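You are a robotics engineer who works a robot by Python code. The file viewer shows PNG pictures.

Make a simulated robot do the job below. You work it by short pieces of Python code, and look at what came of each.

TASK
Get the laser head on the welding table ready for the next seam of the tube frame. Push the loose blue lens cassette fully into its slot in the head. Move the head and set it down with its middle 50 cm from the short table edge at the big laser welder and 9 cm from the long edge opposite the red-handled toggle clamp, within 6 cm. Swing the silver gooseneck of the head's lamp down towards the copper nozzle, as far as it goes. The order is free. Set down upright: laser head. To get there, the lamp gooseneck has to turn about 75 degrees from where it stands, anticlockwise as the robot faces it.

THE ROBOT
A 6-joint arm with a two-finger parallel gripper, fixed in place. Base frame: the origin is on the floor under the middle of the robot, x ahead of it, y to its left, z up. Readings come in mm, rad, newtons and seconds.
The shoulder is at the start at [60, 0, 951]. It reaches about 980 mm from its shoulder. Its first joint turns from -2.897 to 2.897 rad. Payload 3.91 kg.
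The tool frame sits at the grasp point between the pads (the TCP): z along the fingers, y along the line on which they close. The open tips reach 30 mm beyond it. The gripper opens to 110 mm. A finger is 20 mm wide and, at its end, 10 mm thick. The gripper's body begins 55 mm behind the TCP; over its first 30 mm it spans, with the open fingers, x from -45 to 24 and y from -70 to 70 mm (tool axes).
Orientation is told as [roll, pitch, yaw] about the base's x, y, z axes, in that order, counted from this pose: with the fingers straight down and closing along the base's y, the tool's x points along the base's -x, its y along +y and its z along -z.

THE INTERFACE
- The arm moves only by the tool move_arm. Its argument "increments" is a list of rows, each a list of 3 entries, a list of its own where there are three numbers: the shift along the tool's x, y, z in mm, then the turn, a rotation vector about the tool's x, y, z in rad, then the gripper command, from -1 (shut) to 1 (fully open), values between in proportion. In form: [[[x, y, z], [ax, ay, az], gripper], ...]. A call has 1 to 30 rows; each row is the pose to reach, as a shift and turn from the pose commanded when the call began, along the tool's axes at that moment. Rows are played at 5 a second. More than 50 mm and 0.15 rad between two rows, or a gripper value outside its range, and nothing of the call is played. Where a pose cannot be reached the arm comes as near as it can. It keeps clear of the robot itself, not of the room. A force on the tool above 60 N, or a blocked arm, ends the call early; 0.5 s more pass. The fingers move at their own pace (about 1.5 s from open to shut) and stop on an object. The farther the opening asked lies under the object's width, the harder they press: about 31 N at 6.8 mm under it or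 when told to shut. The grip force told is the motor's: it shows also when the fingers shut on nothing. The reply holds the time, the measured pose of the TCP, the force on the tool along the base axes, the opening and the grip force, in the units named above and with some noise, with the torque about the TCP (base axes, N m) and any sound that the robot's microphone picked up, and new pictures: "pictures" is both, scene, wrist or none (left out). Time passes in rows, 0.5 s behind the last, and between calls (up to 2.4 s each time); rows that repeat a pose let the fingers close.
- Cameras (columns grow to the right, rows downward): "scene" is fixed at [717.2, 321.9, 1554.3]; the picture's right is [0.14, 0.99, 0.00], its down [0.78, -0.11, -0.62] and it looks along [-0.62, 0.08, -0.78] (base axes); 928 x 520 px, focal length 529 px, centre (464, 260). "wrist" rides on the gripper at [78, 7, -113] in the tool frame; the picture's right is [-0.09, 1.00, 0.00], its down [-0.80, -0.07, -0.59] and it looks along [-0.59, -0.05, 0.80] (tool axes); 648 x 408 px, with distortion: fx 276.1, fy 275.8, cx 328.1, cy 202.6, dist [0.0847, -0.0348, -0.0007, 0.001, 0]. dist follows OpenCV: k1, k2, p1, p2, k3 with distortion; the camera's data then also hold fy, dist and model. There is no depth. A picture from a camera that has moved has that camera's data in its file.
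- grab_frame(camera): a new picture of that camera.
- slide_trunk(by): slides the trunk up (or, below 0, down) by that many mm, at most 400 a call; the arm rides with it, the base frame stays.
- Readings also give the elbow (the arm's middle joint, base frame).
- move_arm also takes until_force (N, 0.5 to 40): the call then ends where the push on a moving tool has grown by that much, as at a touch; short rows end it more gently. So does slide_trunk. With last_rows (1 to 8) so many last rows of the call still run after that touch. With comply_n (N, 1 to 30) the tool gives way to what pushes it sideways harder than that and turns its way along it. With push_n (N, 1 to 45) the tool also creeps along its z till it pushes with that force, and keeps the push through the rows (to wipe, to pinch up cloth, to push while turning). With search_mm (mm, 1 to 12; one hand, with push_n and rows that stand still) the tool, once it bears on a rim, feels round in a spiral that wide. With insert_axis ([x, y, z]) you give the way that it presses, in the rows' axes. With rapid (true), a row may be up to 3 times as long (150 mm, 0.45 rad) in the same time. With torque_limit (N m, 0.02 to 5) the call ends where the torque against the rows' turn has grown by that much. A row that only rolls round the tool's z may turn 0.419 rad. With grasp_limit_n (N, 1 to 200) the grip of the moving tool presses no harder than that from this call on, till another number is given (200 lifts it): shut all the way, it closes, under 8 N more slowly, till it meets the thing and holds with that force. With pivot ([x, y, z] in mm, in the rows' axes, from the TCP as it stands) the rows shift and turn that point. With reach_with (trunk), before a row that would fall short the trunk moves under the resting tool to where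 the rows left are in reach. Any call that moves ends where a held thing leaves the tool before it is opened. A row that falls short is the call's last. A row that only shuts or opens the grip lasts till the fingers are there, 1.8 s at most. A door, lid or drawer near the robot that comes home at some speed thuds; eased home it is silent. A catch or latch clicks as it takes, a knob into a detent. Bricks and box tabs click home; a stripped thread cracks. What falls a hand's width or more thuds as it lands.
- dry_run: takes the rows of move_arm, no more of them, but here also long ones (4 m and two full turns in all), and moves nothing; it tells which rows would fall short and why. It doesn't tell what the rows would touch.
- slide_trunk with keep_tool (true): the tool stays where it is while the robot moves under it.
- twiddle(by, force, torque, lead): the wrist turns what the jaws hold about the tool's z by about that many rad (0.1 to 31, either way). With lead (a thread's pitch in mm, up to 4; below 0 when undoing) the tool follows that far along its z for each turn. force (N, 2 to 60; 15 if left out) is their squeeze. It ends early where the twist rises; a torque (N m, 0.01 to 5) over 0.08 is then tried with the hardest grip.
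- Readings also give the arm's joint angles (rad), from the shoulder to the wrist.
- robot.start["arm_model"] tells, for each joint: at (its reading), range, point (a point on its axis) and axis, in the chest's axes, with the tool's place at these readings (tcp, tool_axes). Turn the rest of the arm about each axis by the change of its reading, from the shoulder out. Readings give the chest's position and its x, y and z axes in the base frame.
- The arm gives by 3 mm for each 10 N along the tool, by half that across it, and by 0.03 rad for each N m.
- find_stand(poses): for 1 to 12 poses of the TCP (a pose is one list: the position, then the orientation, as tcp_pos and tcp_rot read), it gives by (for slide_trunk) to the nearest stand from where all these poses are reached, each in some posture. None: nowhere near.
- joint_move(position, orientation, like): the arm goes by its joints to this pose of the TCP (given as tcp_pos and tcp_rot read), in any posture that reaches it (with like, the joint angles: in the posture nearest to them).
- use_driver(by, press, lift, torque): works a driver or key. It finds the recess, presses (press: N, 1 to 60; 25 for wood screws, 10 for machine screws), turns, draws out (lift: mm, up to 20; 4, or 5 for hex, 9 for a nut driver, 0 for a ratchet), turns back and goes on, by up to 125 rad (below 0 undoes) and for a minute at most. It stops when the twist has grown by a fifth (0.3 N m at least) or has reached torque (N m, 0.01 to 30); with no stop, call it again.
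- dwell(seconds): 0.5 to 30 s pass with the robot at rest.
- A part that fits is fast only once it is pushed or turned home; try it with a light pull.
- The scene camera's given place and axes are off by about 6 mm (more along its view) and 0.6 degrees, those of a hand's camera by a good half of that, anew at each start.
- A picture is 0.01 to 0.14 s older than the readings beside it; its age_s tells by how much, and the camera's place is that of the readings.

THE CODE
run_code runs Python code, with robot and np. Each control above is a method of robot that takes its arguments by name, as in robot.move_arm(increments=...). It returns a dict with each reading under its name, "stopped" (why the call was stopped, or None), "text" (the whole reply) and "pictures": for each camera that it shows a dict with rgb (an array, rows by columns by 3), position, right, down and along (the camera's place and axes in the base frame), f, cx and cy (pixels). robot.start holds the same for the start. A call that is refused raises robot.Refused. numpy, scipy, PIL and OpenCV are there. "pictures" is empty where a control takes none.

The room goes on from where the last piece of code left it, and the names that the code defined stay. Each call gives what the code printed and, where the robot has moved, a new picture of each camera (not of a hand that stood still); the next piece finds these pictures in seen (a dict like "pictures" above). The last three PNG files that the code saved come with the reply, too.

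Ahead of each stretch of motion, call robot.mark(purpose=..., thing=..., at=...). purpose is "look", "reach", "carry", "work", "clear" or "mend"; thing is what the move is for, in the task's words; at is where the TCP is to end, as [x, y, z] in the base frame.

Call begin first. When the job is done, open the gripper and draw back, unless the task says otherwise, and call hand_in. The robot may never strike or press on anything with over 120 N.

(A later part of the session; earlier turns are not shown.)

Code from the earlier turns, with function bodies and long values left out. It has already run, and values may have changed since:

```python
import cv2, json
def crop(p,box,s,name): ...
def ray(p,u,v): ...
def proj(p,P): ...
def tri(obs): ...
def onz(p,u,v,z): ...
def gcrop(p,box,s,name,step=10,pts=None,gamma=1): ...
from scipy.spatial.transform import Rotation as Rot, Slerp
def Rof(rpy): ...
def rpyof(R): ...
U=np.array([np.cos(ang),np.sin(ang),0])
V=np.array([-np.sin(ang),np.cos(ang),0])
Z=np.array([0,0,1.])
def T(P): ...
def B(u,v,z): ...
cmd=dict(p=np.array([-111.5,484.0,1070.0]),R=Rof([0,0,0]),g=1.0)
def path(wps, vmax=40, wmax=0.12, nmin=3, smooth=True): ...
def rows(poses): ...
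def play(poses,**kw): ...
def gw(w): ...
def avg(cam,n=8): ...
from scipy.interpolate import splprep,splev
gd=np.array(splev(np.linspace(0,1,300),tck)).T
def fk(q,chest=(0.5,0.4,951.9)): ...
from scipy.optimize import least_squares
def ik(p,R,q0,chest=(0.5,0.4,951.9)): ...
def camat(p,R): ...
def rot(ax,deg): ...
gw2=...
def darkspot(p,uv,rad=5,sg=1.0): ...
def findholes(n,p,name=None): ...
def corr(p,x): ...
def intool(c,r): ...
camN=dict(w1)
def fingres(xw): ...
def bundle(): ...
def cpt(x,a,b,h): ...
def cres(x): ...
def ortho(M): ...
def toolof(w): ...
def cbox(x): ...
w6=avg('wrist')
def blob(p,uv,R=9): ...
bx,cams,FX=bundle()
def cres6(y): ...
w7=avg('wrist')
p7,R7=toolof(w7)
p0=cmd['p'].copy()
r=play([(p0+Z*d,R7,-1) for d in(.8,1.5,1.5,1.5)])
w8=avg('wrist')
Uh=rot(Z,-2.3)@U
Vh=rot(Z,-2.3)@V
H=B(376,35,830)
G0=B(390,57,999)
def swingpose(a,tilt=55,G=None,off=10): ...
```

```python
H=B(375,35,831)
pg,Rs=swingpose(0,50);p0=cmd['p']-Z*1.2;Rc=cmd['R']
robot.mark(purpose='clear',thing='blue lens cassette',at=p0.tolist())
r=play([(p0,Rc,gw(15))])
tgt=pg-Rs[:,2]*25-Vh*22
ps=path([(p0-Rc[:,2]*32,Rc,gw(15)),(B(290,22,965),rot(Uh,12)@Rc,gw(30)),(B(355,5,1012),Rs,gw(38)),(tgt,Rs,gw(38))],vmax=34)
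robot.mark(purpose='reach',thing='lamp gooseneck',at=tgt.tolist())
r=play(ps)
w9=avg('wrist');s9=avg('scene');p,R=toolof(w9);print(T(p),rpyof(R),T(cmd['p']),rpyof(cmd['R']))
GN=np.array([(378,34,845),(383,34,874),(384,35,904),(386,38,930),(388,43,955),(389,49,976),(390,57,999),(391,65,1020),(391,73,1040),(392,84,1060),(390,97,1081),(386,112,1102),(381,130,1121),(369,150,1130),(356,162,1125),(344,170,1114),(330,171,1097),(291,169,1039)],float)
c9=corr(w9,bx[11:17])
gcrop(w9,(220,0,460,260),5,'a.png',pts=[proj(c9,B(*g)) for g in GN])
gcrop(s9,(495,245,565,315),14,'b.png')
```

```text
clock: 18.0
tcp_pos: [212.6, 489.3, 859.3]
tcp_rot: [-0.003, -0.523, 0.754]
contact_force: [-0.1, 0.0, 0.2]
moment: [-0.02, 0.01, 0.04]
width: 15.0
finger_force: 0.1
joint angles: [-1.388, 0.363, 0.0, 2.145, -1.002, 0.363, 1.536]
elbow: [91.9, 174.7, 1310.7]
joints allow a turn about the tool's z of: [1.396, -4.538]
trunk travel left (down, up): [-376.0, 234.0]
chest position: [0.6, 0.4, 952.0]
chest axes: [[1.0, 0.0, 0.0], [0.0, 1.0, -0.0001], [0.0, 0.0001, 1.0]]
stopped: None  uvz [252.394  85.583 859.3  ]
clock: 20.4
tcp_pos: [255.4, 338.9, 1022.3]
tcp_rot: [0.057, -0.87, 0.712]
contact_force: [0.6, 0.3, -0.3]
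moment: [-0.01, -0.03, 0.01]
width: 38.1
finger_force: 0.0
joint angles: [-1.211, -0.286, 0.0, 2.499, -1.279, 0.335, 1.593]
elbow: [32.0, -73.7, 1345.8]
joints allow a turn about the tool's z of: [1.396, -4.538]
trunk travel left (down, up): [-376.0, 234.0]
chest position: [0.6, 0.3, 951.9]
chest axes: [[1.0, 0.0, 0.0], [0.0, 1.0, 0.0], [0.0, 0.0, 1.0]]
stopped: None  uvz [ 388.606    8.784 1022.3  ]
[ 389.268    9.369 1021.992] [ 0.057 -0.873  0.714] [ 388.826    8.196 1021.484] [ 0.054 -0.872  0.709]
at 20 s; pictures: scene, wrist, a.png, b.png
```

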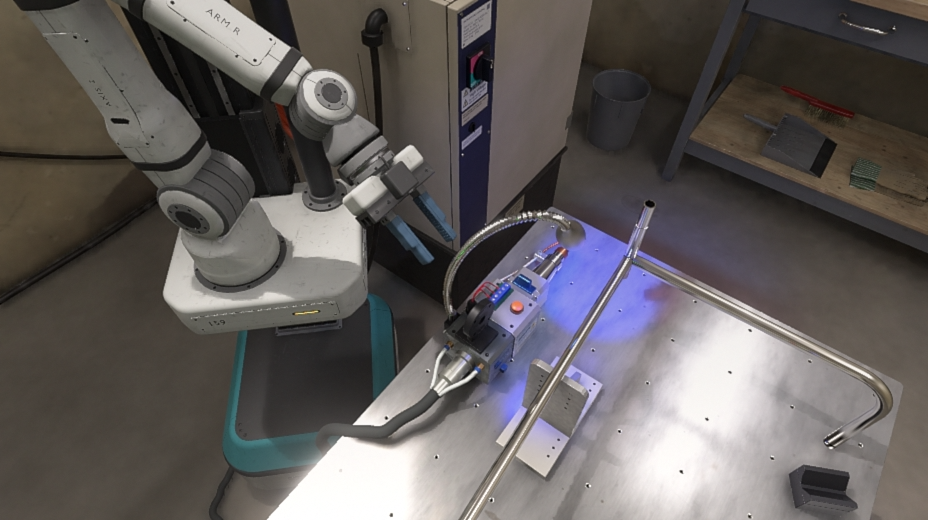

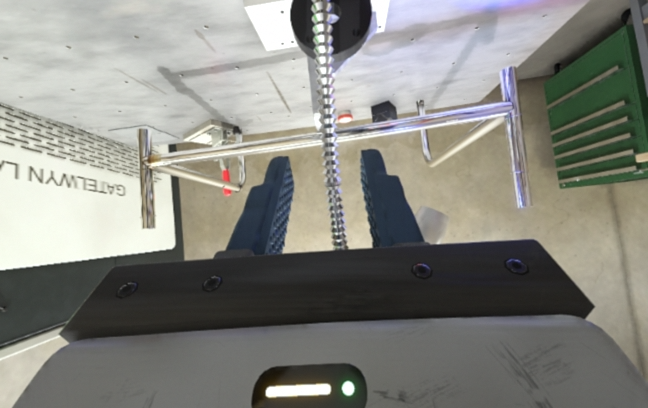

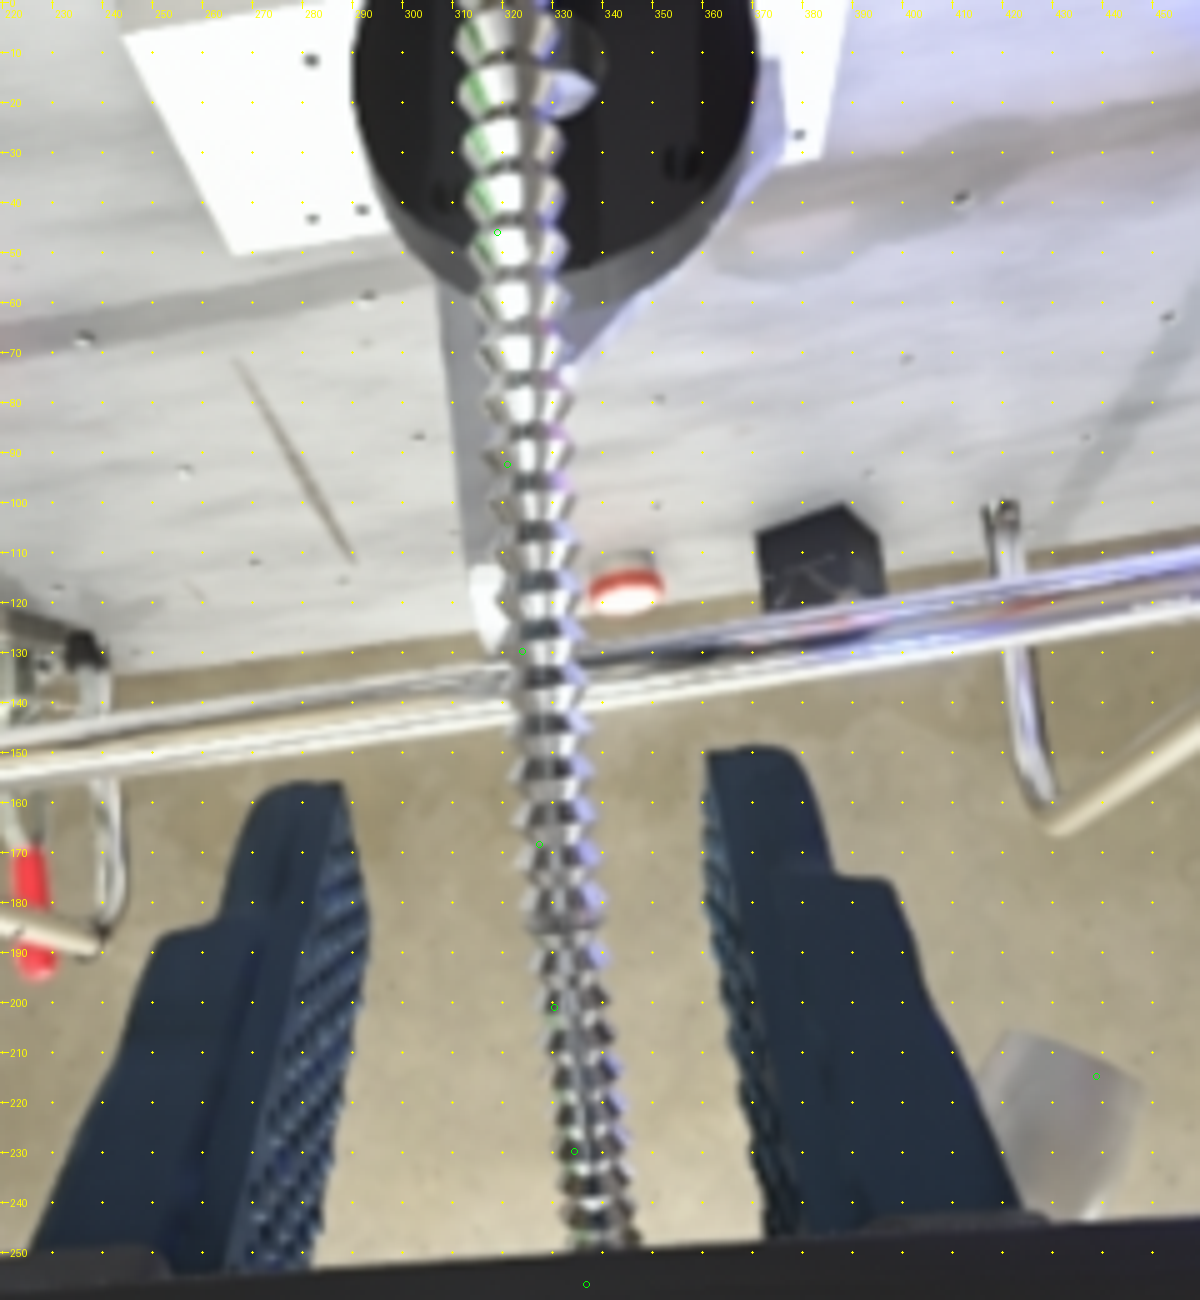

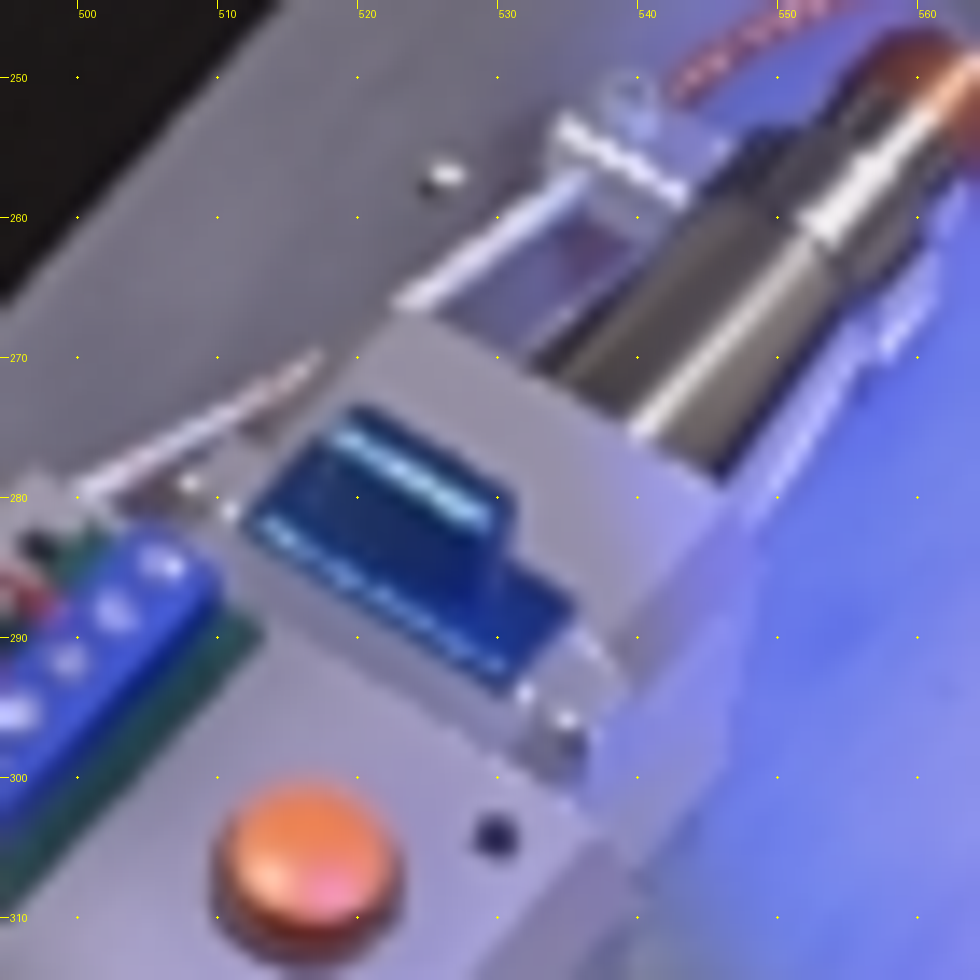

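```python
for b in [(321.5,20),(322.7,40),(323.8,60),(325,80),(326.3,100),(328,120),(329.3,140),(330.8,160),(332.3,180),(334.5,200),(336.5,220),(339,240)]:
    res=[tri([(cams['s'],*a),(c9,*b)]) for a in gd];e=np.array([x[1][0] for x in res]);i=e.argmin();print(b,T(res[i][0]),e[i])
print(T(tri([(cams['s'],570,235),(cams['w2'],222,166),(c9,435,211)])[0]))
```

```text
(321.5, 20) [382.731  34.553 917.724] 0.04
(322.7, 40) [383.458  36.286 927.982] 0.11
(323.8, 60) [383.926  37.973 938.734] 0.11
(325, 80) [384.763  40.41  949.165] 0.09
(326.3, 100) [385.313  42.942 960.099] 0.02
(328, 120) [385.843  45.961 971.185] 0.14
(329.3, 140) [386.314  49.355 982.771] 0.11
(330.8, 160) [386.91   53.4   994.616] 0.16
(332.3, 180) [ 387.737   58.087 1006.827] 0.01
(334.5, 200) [ 387.874   63.47  1019.823] 0.18
(336.5, 220) [ 388.42    69.716 1033.351] 0.11
(339, 240) [ 388.806   76.896 1047.643] 0.12
[ 292.319  169.994 1037.346]
at 20 s; pictures: none, as the robot has not moved
```

```python
G0=B(387.2,55,999)
pg,Rs=swingpose(0,50,off=9)
robot.mark(purpose='reach',thing='lamp gooseneck',at=pg.tolist())
r=play(path([(pg-Rs[:,2]*12,Rs,gw(24)),(pg,Rs,gw(15))],vmax=22))
robot.mark(purpose='work',thing='lamp gooseneck',at=swingpose(76,50,off=9)[0].tolist())
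r=play([(*swingpose(a,50,off=9),gw(15)) for a in np.arange(1.5,30.1,1.5)],until_force=10)
w10=avg('wrist');s10=avg('scene')
def gn(a,shift=0): return np.array([H+rot(Vh,-a)@(B(*g)-2.5*U-H) for g in GN])+shift
gcrop(s10,(420,170,660,400),5,'a.png',step=20,pts=proj(cams['s'],np.r_[gn(29.3),list(FX.values())]))
```

```text
clock: 21.9
tcp_pos: [284.9, 368.0, 1005.1]
tcp_rot: [0.057, -0.87, 0.712]
contact_force: [0.3, 0.4, -0.1]
moment: [0.0, 0.02, 0.01]
width: 15.5
finger_force: 0.2
joint angles: [-1.159, -0.148, 0.0, 2.44, -1.524, 0.283, 1.815]
elbow: [49.2, -21.0, 1353.0]
joints allow a turn about the tool's z of: [1.222, -4.712]
trunk travel left (down, up): [-376.0, 234.0]
chest position: [0.6, 0.5, 951.9]
chest axes: [[1.0, 0.0, 0.0], [0.0, 1.0, -0.0002], [0.0, 0.0002, 1.0]]
stopped: None  uvz [ 389.106   50.219 1005.1  ]
clock: 26.3
tcp_pos: [220.9, 433.6, 988.0]
tcp_rot: [-0.685, -0.745, 1.261]
contact_force: [2.0, -0.8, 1.1]
moment: [0.01, 0.0, -0.02]
width: 15.9
finger_force: 1.2
joint angles: [-1.553, 0.117, 0.0, 2.251, -1.353, 0.887, 1.562]
elbow: [59.4, 84.7, 1343.2]
joints allow a turn about the tool's z of: [1.396, -4.538]
trunk travel left (down, up): [-376.0, 234.0]
chest position: [0.6, 0.3, 952.0]
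chest axes: [[1.0, 0.0, 0.0], [0.0, 1.0, 0.0001], [0.0, -0.0001, 1.0]]
stopped: None  uvz [297.472  51.83  988.   ]
at 26 s; pictures: scene, wrist, a.png
```

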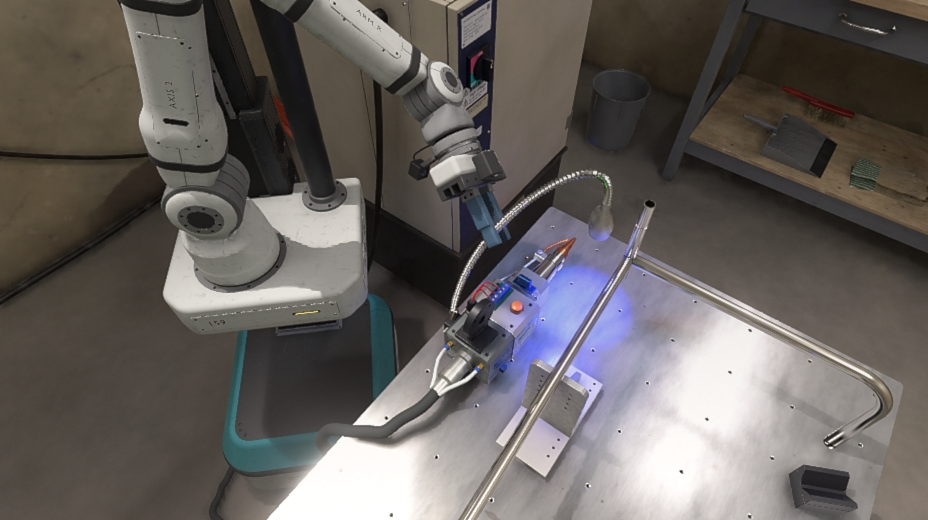

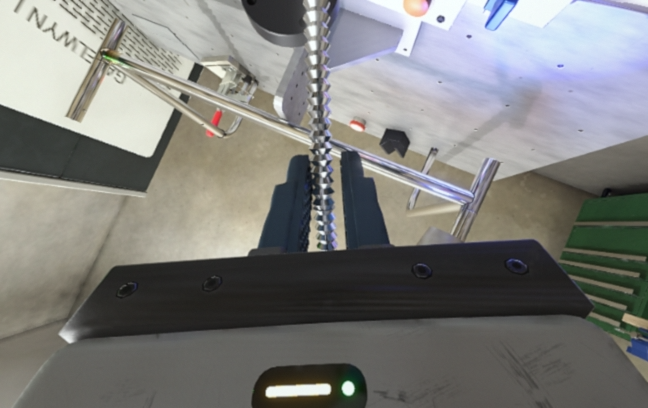

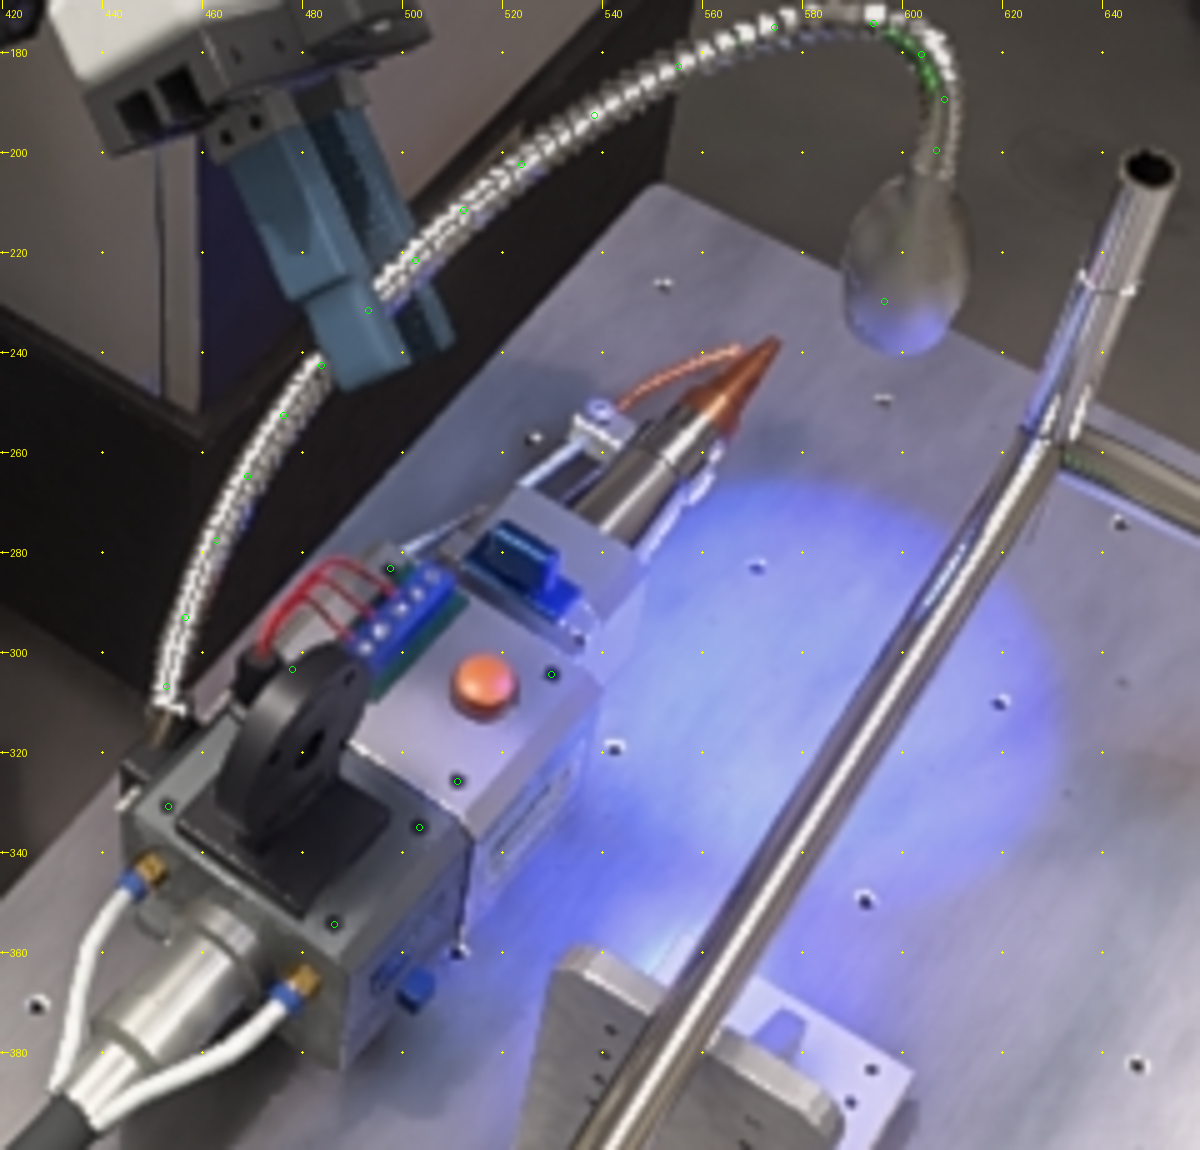

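```python
r=play([(*swingpose(a,50,off=9),gw(15)) for a in np.r_[np.arange(32.5,70.1,2.5),np.arange(71.2,86,1.2)]],until_force=5)
w11=avg('wrist');s11=avg('scene');p,R=toolof(w11)
aa=np.degrees(Rot.from_matrix(R@Rs.T).magnitude());d=p-H;d0=pg-H;print(aa,np.degrees(np.arctan2(d0@Uh,d0[2])-np.arctan2(d@Uh,d[2])))
gcrop(s11,(420,170,660,400),5,'a.png',step=20,pts=proj(cams['s'],np.r_[gn(aa-.8),list(FX.values())]))
```

```text
clock: 33.6
tcp_pos: [160.6, 498.8, 876.0]
tcp_rot: [-1.436, -0.16, 1.612]
contact_force: [0.9, 0.9, 3.4]
moment: [0.01, -0.05, 0.0]
width: 15.9
finger_force: 1.8
joint angles: [-1.78, 0.749, 0.0, 1.934, -1.382, 1.513, 1.278]
elbow: [-2.2, 294.5, 1217.0]
joints allow a turn about the tool's z of: [1.745, -4.189]
trunk travel left (down, up): [-376.0, 234.0]
chest position: [0.5, 0.3, 951.9]
chest axes: [[1.0, 0.0, 0.0001], [0.0, 1.0, 0.0001], [-0.0001, -0.0001, 1.0]]
stopped in row 26: the force on the tool changed by as much as was asked; the commanded pose now lies on the row's line, as far along as the tool got
stopped: stopped in row 26: the force on the tool changed by as much as was asked; the commanded pose now lies on the row's line, as far along as the tool got  uvz [208.75   55.759 876.   ]
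79.92299479423338 78.9836935992948
at 35 s; pictures: scene, wrist, a.png
```

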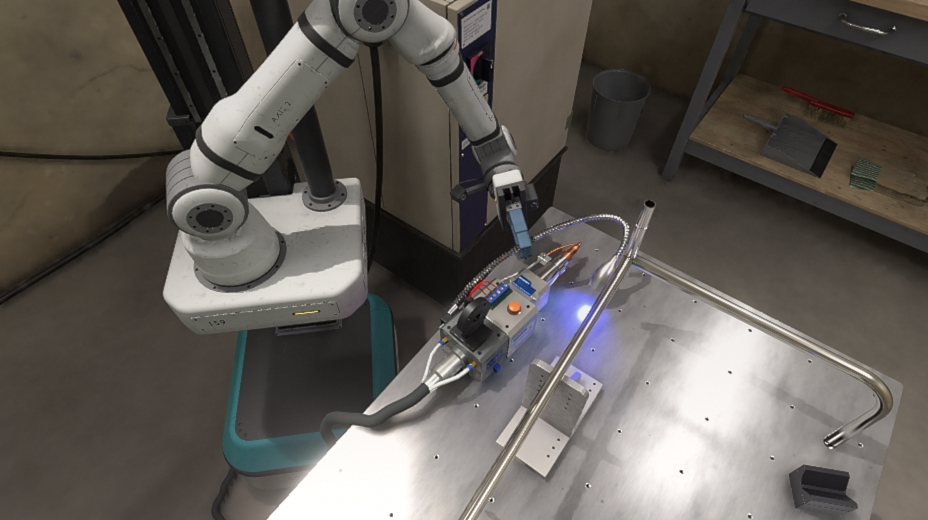

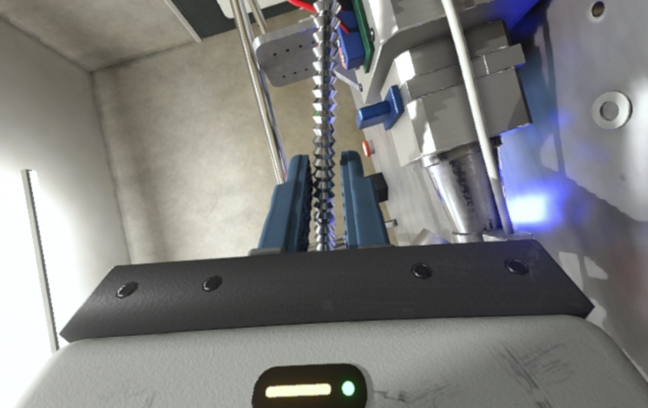

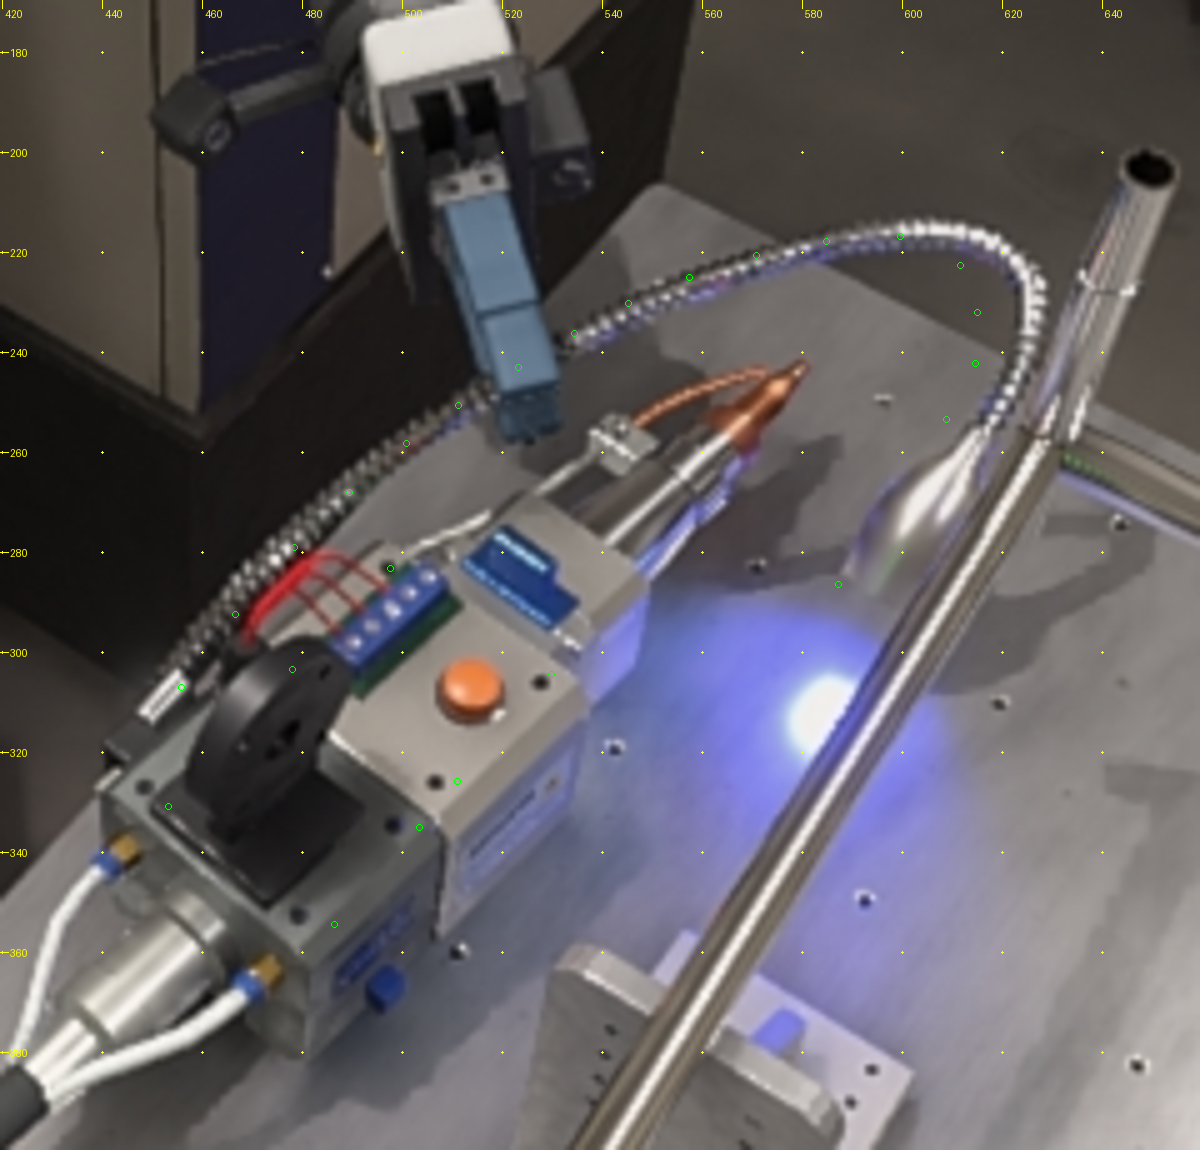

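```python
gcrop(w11,(330,0,560,250),5,'a.png')
gcrop(w8,(250,0,480,200),5,'b.png')
gcrop(s11,(420,280,540,400),9,'c.png',gamma=.7)
HP=dict(FX);HP['tip']=tri([(cams['s'],574.3,237.5),(cams['w1'],372,81),(corr(w8,bx[11:17]),636.5,70),(cams['w6'],594.5,10)])[0];print(T(HP['tip']))
def headfit(O,planar=False):
    c0=B(330,90,750)
    def tf(y,P): return c0+Rot.from_rotvec(np.radians(y[3]*U+y[4]*V+y[5]*Z)).as_matrix()@(P-c0)+y[0]*U+y[1]*V+y[2]*Z
    def f(y): return np.r_[np.concatenate([proj(c,tf(y,HP[k]))-uv for c,k,uv in O]),y[2:5]*(10 if planar else .05)]
    s=least_squares(f,np.zeros(6));print(s.x,np.abs(s.fun).max());return lambda P:tf(s.x,P)
O=[(cams['s'],k,blob(s11,uv,4)) for k,uv in dict(sA=(528,306),sB=(506.7,326),sD=(498,334.5),sE=(479,352.6),sF=(448.4,327)).items()]+[(cams['s'],'tip',(580,242.3))]
tf=headfit(O,True);tf=headfit(O)
```

```text
[ 80.654 101.07  790.961]
[ 1.492 -4.985 -0.001  0.    -0.009 -4.7  ] 0.8231503942891436
[ 1.68  -4.573 -0.466  0.392 -0.279 -4.625] 0.6806956002814673
at 35 s; pictures: a.png, b.png, c.png
```

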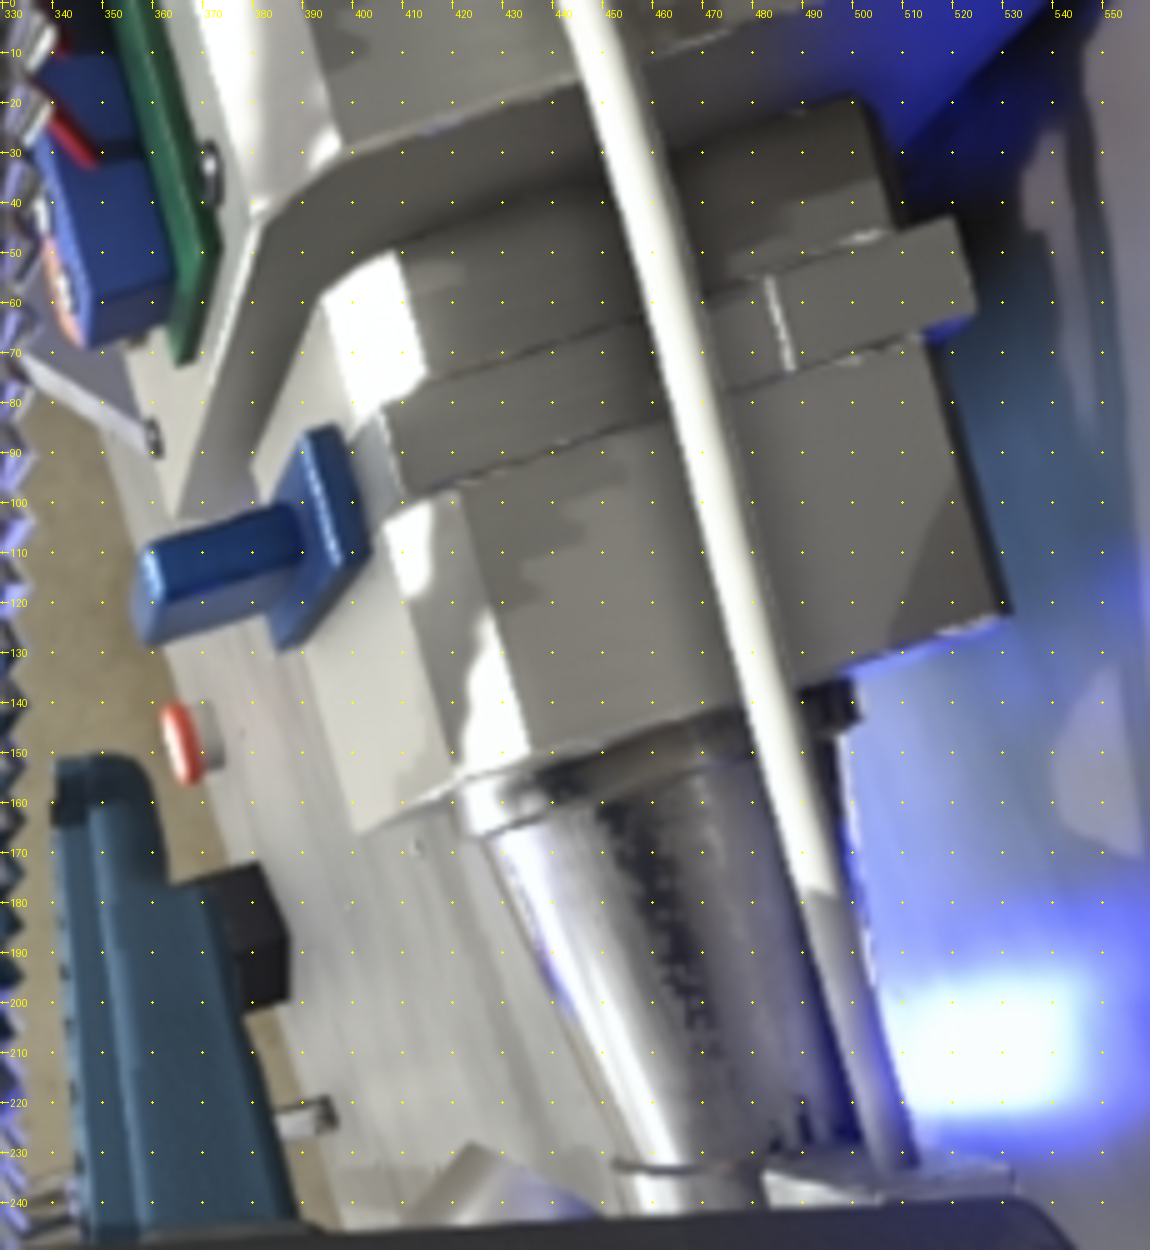

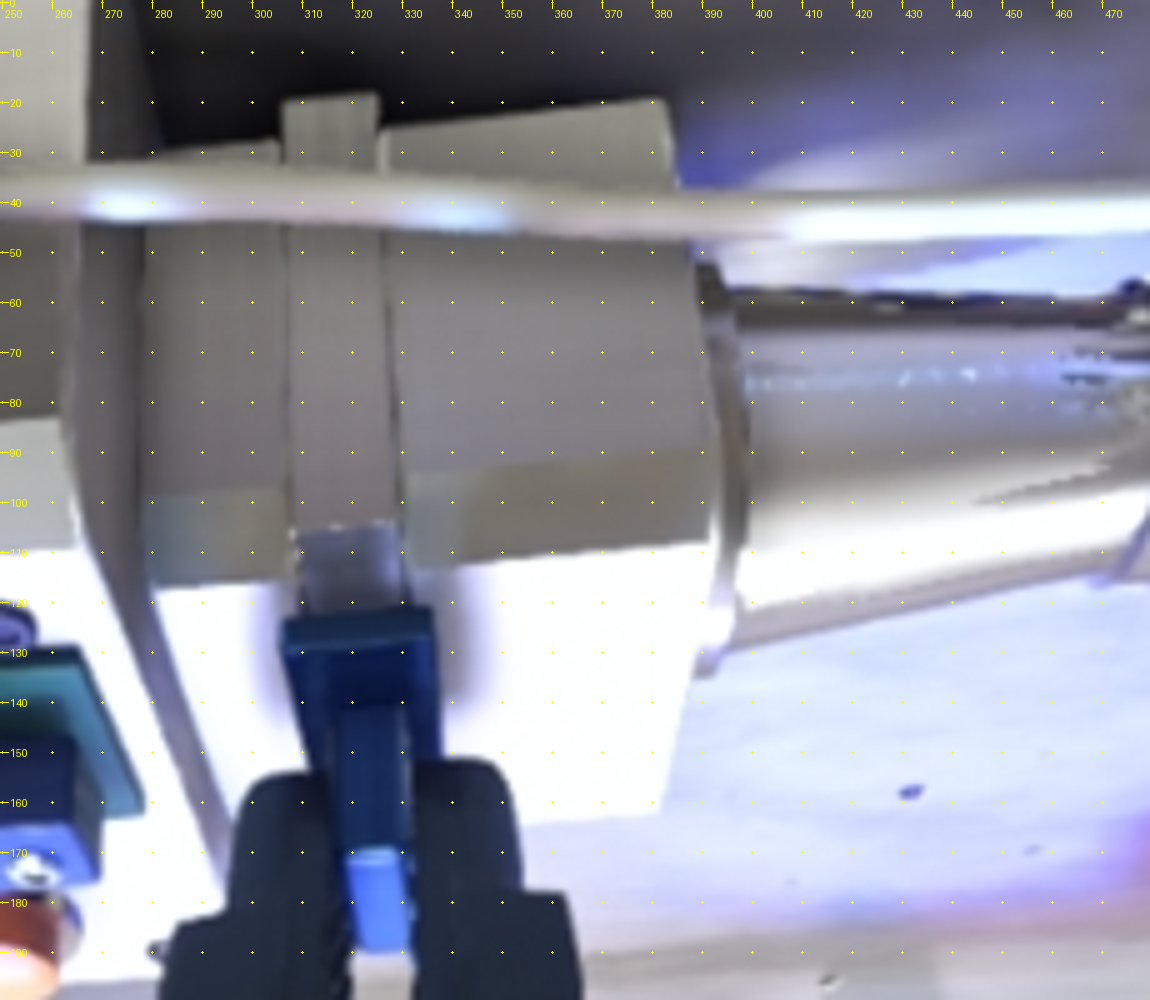

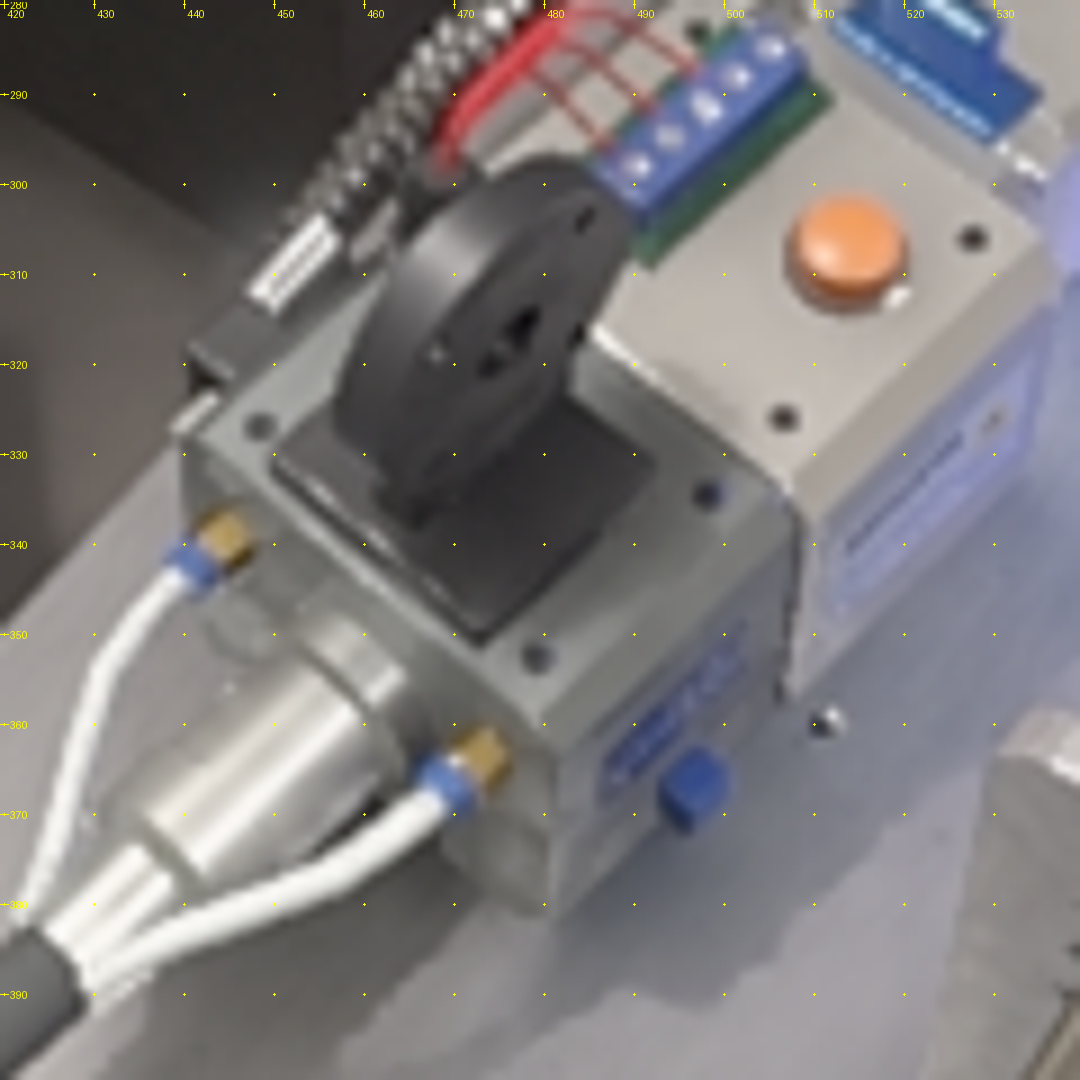

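```python
GN2=np.array([(376.5,34,845),(380,33,874),(382,33.5,904),(383.5,36.3,928),(384.8,40.4,949),(385.8,46,971),(386.9,53.4,994.6),(387.9,63.5,1020),(388.8,77,1047.6),(388.5,97,1080),(385,112,1101),(380,130,1120),(368,150,1129),(355,162,1124),(343,169.5,1113),(330,171,1097)],float)
tk,_=splprep(GN2.T,s=4);GD=np.array([B(*g) for g in np.array(splev(np.linspace(0,1,1500),tk)).T]);LP=B(292.3,170,1037.3)
o10=[(453,305),(457,291),(463,277),(469,265),(477,252.5),(502,222),(524,202),(538,192.5),(555,183),(574,175.5),(594,173),(604,178),(608.5,189),(607,200)]
o11=[(452,308),(463,294),(477,280),(490,269),(509,253.5),(535,237.5),(557,226.5),(580,219.5),(600,216),(612,216.5),(622,221.5),(626,231),(624,244),(619,253)]
tf=headfit(O,True)
def gres(y):
    Hh=B(y[0],35,y[1]);res=[]
    for a,o,t in((y[2],o10,None),(y[3],o11,tf)):
        P=Hh+(GD-Hh)@rot(Vh,-a).T
        if t: P=np.array([t(P[0])])+(P-P[0])@rot(Z,-4.7).T
        q=proj(cams['s'],P)
        for uv in o:
            i=np.linalg.norm(q-uv,axis=1).argmin();i=min(i,len(q)-2);tt=q[i+1]-q[i];tt/=np.linalg.norm(tt);e=np.array(uv)-q[i];res.append(tt[0]*e[1]-tt[1]*e[0])
    return np.r_[res,(y[0]-375)/2,(y[1]-822)/5]
s=least_squares(gres,[375,822,29,75],diff_step=1e-4);print(s.x,s.fun.round(1));gy=s.x
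Hh=B(gy[0],35,gy[1]);print('lamp',T(tf(Hh+rot(Vh,-gy[3])@(LP-Hh))),'neck',[T(tf(Hh+rot(Vh,-gy[3])@(g-Hh))).round() for g in GD[::150]])
for uv in [(95,157),(140,170),(190,184),(0,127),(30,137),(0,60),(18,36),(478,102)]: print(uv,T(onz(cams['w2'],*uv,750)).round())
for n,uv,z in [('c',(551.4,206.2),750),('e',(268,519),750),('e',(400,372),750),('e',(700,282),750),('br',(556.5,356),762),('br',(602,384),762),('br',(545,476),762),('br',(497,441),762)]: print(n,T(onz(cams['s'],*uv,z)).round())
print('br',T(tri([(cams['s'],556.5,356),(cams['w2'],244,25)])[0]),T(tri([(cams['s'],536,360),(cams['w2'],202,126)])[0]))
print('washer',T(onz(cams['w1'],302,112.7,751)),'plate',T(onz(cams['w2'],30,85,751)),T(onz(cams['w2'],0,72,751)))
gcrop(s11,(300,360,460,470),7,'a.png',gamma=1);gcrop(s9,(300,360,460,470),7,'b.png',gamma=1)
```

```text
[ 1.492 -4.985 -0.001  0.    -0.009 -4.7  ] 0.8231503942891436
[374.065 818.012  28.682  75.583] [-2.  -1.4 -0.4 -0.1  0.5  0.6 -0.   0.1  0.4  1.  -0.5 -0.6  1.1 -0.6
 -1.7 -1.   0.5  1.6  1.2  0.9 -0.1  0.3  0.1 -0.4 -1.4 -1.1 -0.4 -0.9
 -0.5 -0.8]
lamp [154.607 185.744 788.208] neck [array([346.,  29., 827.]), array([310.,  32., 840.]), array([274.,  39., 852.]), array([239.,  51., 864.]), array([206.,  66., 874.]), array([174.,  85., 883.]), array([143., 107., 891.]), array([115., 132., 897.]), array([ 89., 162., 893.]), array([ 86., 189., 871.])]
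(95, 157) [998. 242. 750.]
(140, 170) [987. 357. 750.]
(190, 184) [969. 516. 750.]
(0, 127) [1003.   52.  750.]
(30, 137) [1004.  106.  750.]
(0, 60) [727.   0. 750.]
(18, 36) [636.   5. 750.]
(478, 102) [  5. 675. 750.]
c [ -1.   9. 750.]
e [754.   3. 750.]
e [475.   4. 750.]
e [  2. 332. 750.]
br [301. 198. 762.]
br [301. 282. 762.]
br [478. 283. 762.]
br [477. 199. 762.]
br [302.445 198.74  764.252] [403.739 204.322 912.584]
washer [208.192  48.988 751.   ] plate [764.336  51.094 751.   ] [764.18    7.702 751.   ]
at 35 s; pictures: a.png, b.png
```

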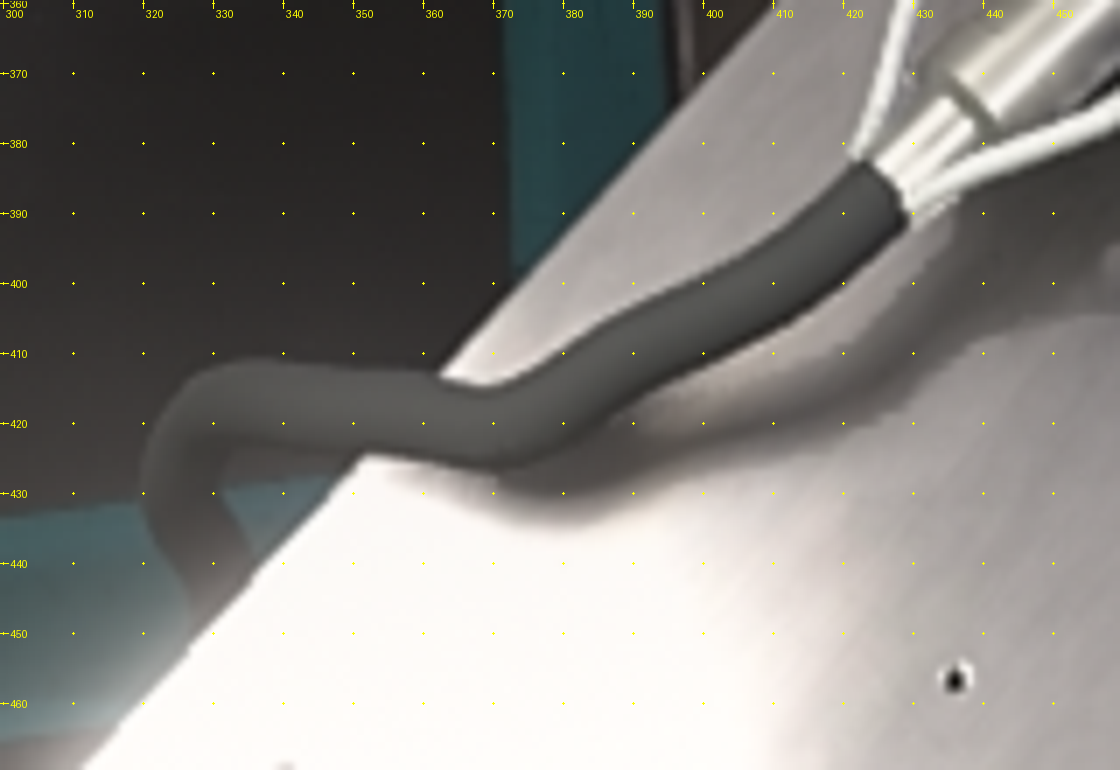

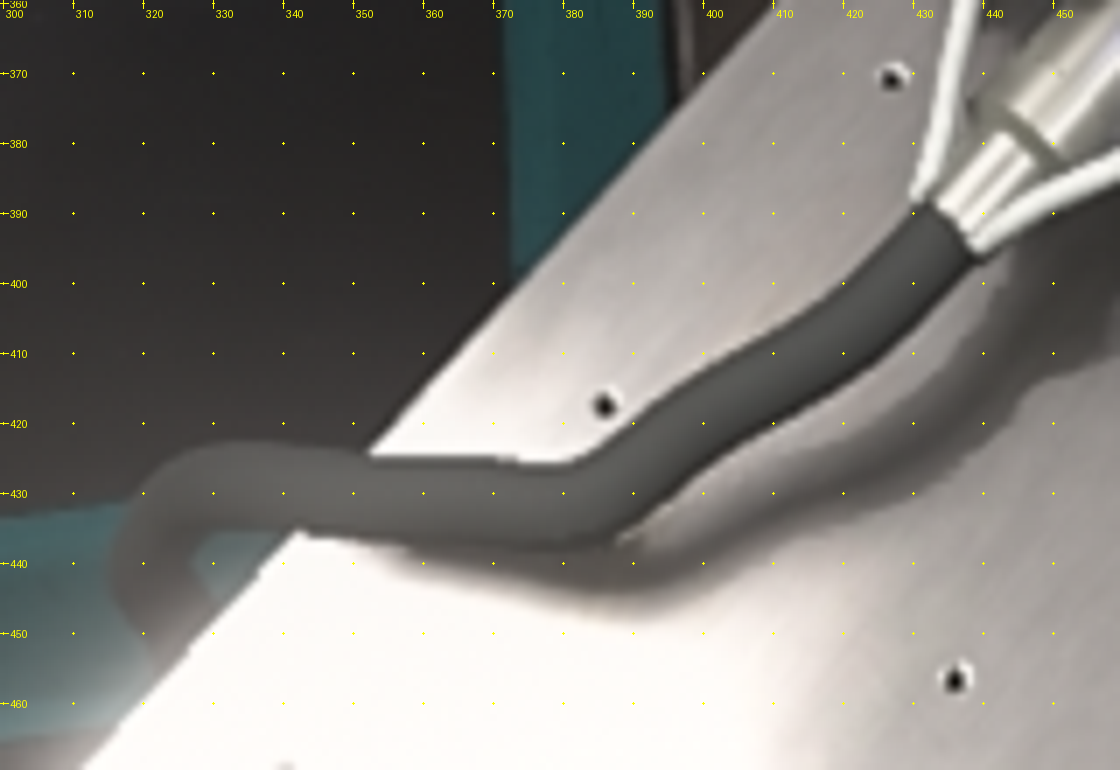

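```python
c6=cams['w6'];c8=corr(w8,bx[11:17])
O_=(FX['sD']+FX['sF'])/2;O_[2]=0
def Hc(P): d=np.array(P)-O_;return np.array([d@Uh,d@Vh,d[2]])
def onv(c,u,v,vv):
    o,d=ray(c,u,v);return o+d*((vv-(o-O_)@Vh)/(d@Vh))
print(T(O_))
for n,ob in dict(hUL=[(c6,51,195.5),(c9,308.5,38.5),(c8,11.5,294)],hUR=[(c6,118.5,190),(c9,356,32),(cams['w2'],0,0)][:2],hLL=[(c6,72,139),(c8,39,221)],
   gl=[(c6,110,95),(cams['s'],472,300.5),(cams['w1'],256,195)],far=[(cams['s'],489.3,305),(cams['w1'],271,215)]).items():
    X,e=tri(ob);print(n,Hc(X),e)
for uv in[(35.5,185),(70,216),(153.5,155),(120,200),(94,163),(51,195.5),(118.5,190),(72,139),(133.5,134)]: print(uv,Hc(onv(c6,*uv,-8)))
for vv in(6,8,10): print(vv,Hc(onv(c6,90,224.5,vv)),Hc(onv(c6,165.5,161,vv)),Hc(onv(cams['s'],489.3,305,vv)),Hc(onv(cams['s'],474.5,321,vv)))
for uv,z in[((91,77),850),((134,97),850),((139,75),850),((94,48),836),((148,63),836)]: print('gland',Hc(onz(c6,*uv,z)))
print('wire',Hc(tri([(c6,115,118),(c8,79,218),(cams['w2'],120,15)])[0]))
```

```text
[376.06   89.905   0.   ]
hUL [ 20.188  -4.31  892.33 ] [0.41, 0.66, 0.53]
hUR [-16.193  -5.621 893.42 ] [0.59, 0.59]
hLL [ 19.432  -5.243 857.114] [0.14, 0.14]
gl [-25.582 -33.481 858.148] [1.04, 0.43, 1.07]
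far [-23.096   4.225 884.381] [2.13, 2.13]
(35.5, 185) [ 27.044  -8.    887.309]
(70, 216) [  2.717  -8.    906.59 ]
(153.5, 155) [-31.999  -8.    874.226]
(120, 200) [-20.195  -8.    899.888]
(94, 163) [ -0.698  -8.    876.499]
(51, 195.5) [ 16.414  -8.    894.261]
(118.5, 190) [-18.024  -8.    894.094]
(72, 139) [ 16.358  -8.    859.357]
(133.5, 134) [-18.026  -8.    859.139]
6 [  5.165   6.    906.052] [-28.804   6.    868.959] [-16.714   6.    894.365] [ 18.613   6.    894.06 ]
8 [  7.145   8.    905.21 ] [-27.318   8.    867.577] [-13.764   8.    899.77 ] [ 21.272   8.    899.467]
10 [  9.126  10.    904.368] [-25.832  10.    866.194] [-10.815  10.    905.176] [ 23.931  10.    904.875]
gland [-18.516 -38.584 850.   ]
gland [-28.883 -25.032 850.   ]
gland [-40.508 -37.593 850.   ]
gland [-19.636 -42.57  836.   ]
gland [-38.669 -32.531 836.   ]
wire [-30.507 -33.394 869.949]
at 35 s; pictures: none, as the robot has not moved
```

```python
p,R=toolof(w11);cmd.update(p=p,R=R,g=gw(15))
def HB(a,b,z): return tf(O_+a*Uh+b*Vh+z*Z)
Rd=Rof([0,0,np.radians(-44.7-7.0+180)]);print(Rd[:,0]@U,Rd[:,0]@V)
tgt=HB(-9,.5,950)
p1=p-R[:,2]*40
Rmid=Slerp([0,1],Rot.from_matrix([R,Rd]))
ps1=[(p-R[:,2]*1,R,gw(26)),(p-R[:,2]*3,R,gw(28))]+path([(p1,R,gw(28))],vmax=20,smooth=False)[0:]
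ps1=[(a,b,gw(28)) for a,b,_ in ps1]
wp=[(B(195,15,940),Rmid(.3).as_matrix(),gw(28)),(B(290,55,975),Rmid(.8).as_matrix(),gw(28)),(tgt+Z*14-U*10,Rd,gw(28)),(tgt,Rd,gw(28))]
ps=path([(p1,R,gw(28))]+wp)
q=r['joint angles']
for pp,RR,g in ps:
    q,e=ik(pp,RR,q);print(T(pp).round(),q.round(2),T(pp+RR@camN['position']).round())
print(robot.dry_run(increments=rows(ps))['text'])
```

```text
0.992546151641322 -0.12186934340514724
[199.  44. 877.] [-1.81  0.75  0.    1.93 -1.35  1.53  1.28] [180. -92. 874.]
[182.  24. 882.] [-1.86  0.74  0.    1.92 -1.31  1.55  1.26] [ 163. -112.  879.]
[185.  22. 896.] [-1.86  0.65  0.    1.97 -1.29  1.45  1.17] [ 173. -115.  908.]
[188.  20. 911.] [-1.85  0.56  0.    2.   -1.27  1.36  1.07] [ 183. -116.  936.]
[192.  17. 925.] [-1.83  0.48  0.    2.03 -1.23  1.27  0.96] [ 193. -115.  964.]
[195.  15. 939.] [-1.81  0.4   0.    2.04 -1.17  1.18  0.83] [ 204. -112.  991.]
[208.  21. 945.] [-1.76  0.33  0.    2.07 -1.12  1.08  0.69] [ 225. -100. 1009.]
[222.  26. 950.] [-1.7   0.28  0.    2.08 -1.05  0.98  0.54] [ 247.  -87. 1025.]
[236.  32. 955.] [-1.63  0.23  0.    2.08 -0.94  0.9   0.35] [ 269.  -71. 1040.]
[250.  38. 960.] [-1.56  0.19  0.    2.08 -0.81  0.84  0.13] [ 290.  -55. 1054.]
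[264.  44. 965.] [-1.48  0.17  0.    2.06 -0.64  0.81 -0.12] [ 312.  -37. 1066.]
[277.  50. 970.] [-1.4   0.16  0.    2.03 -0.47  0.81 -0.37] [ 333.  -19. 1077.]
[292.  56. 975.] [-1.32  0.16  0.    1.99 -0.31  0.85 -0.61] [ 354.    1. 1085.]
[317.  66. 971.] [-1.22  0.18  0.    1.96 -0.17  0.89 -0.84] [ 385.   26. 1084.]
[342.  76. 967.] [-1.13  0.22  0.    1.91 -0.05  0.96 -1.05] [ 416.   50. 1080.]
[361.  83. 961.] [-1.07  0.25  0.    1.88 -0.    1.01 -1.17] [ 438.   67. 1074.]
[368.  83. 950.] [-1.05  0.26  0.    1.9  -0.    0.98 -1.19] [ 446.   67. 1063.]
every row is in reach
at 35 s; pictures: scene, wrist
```

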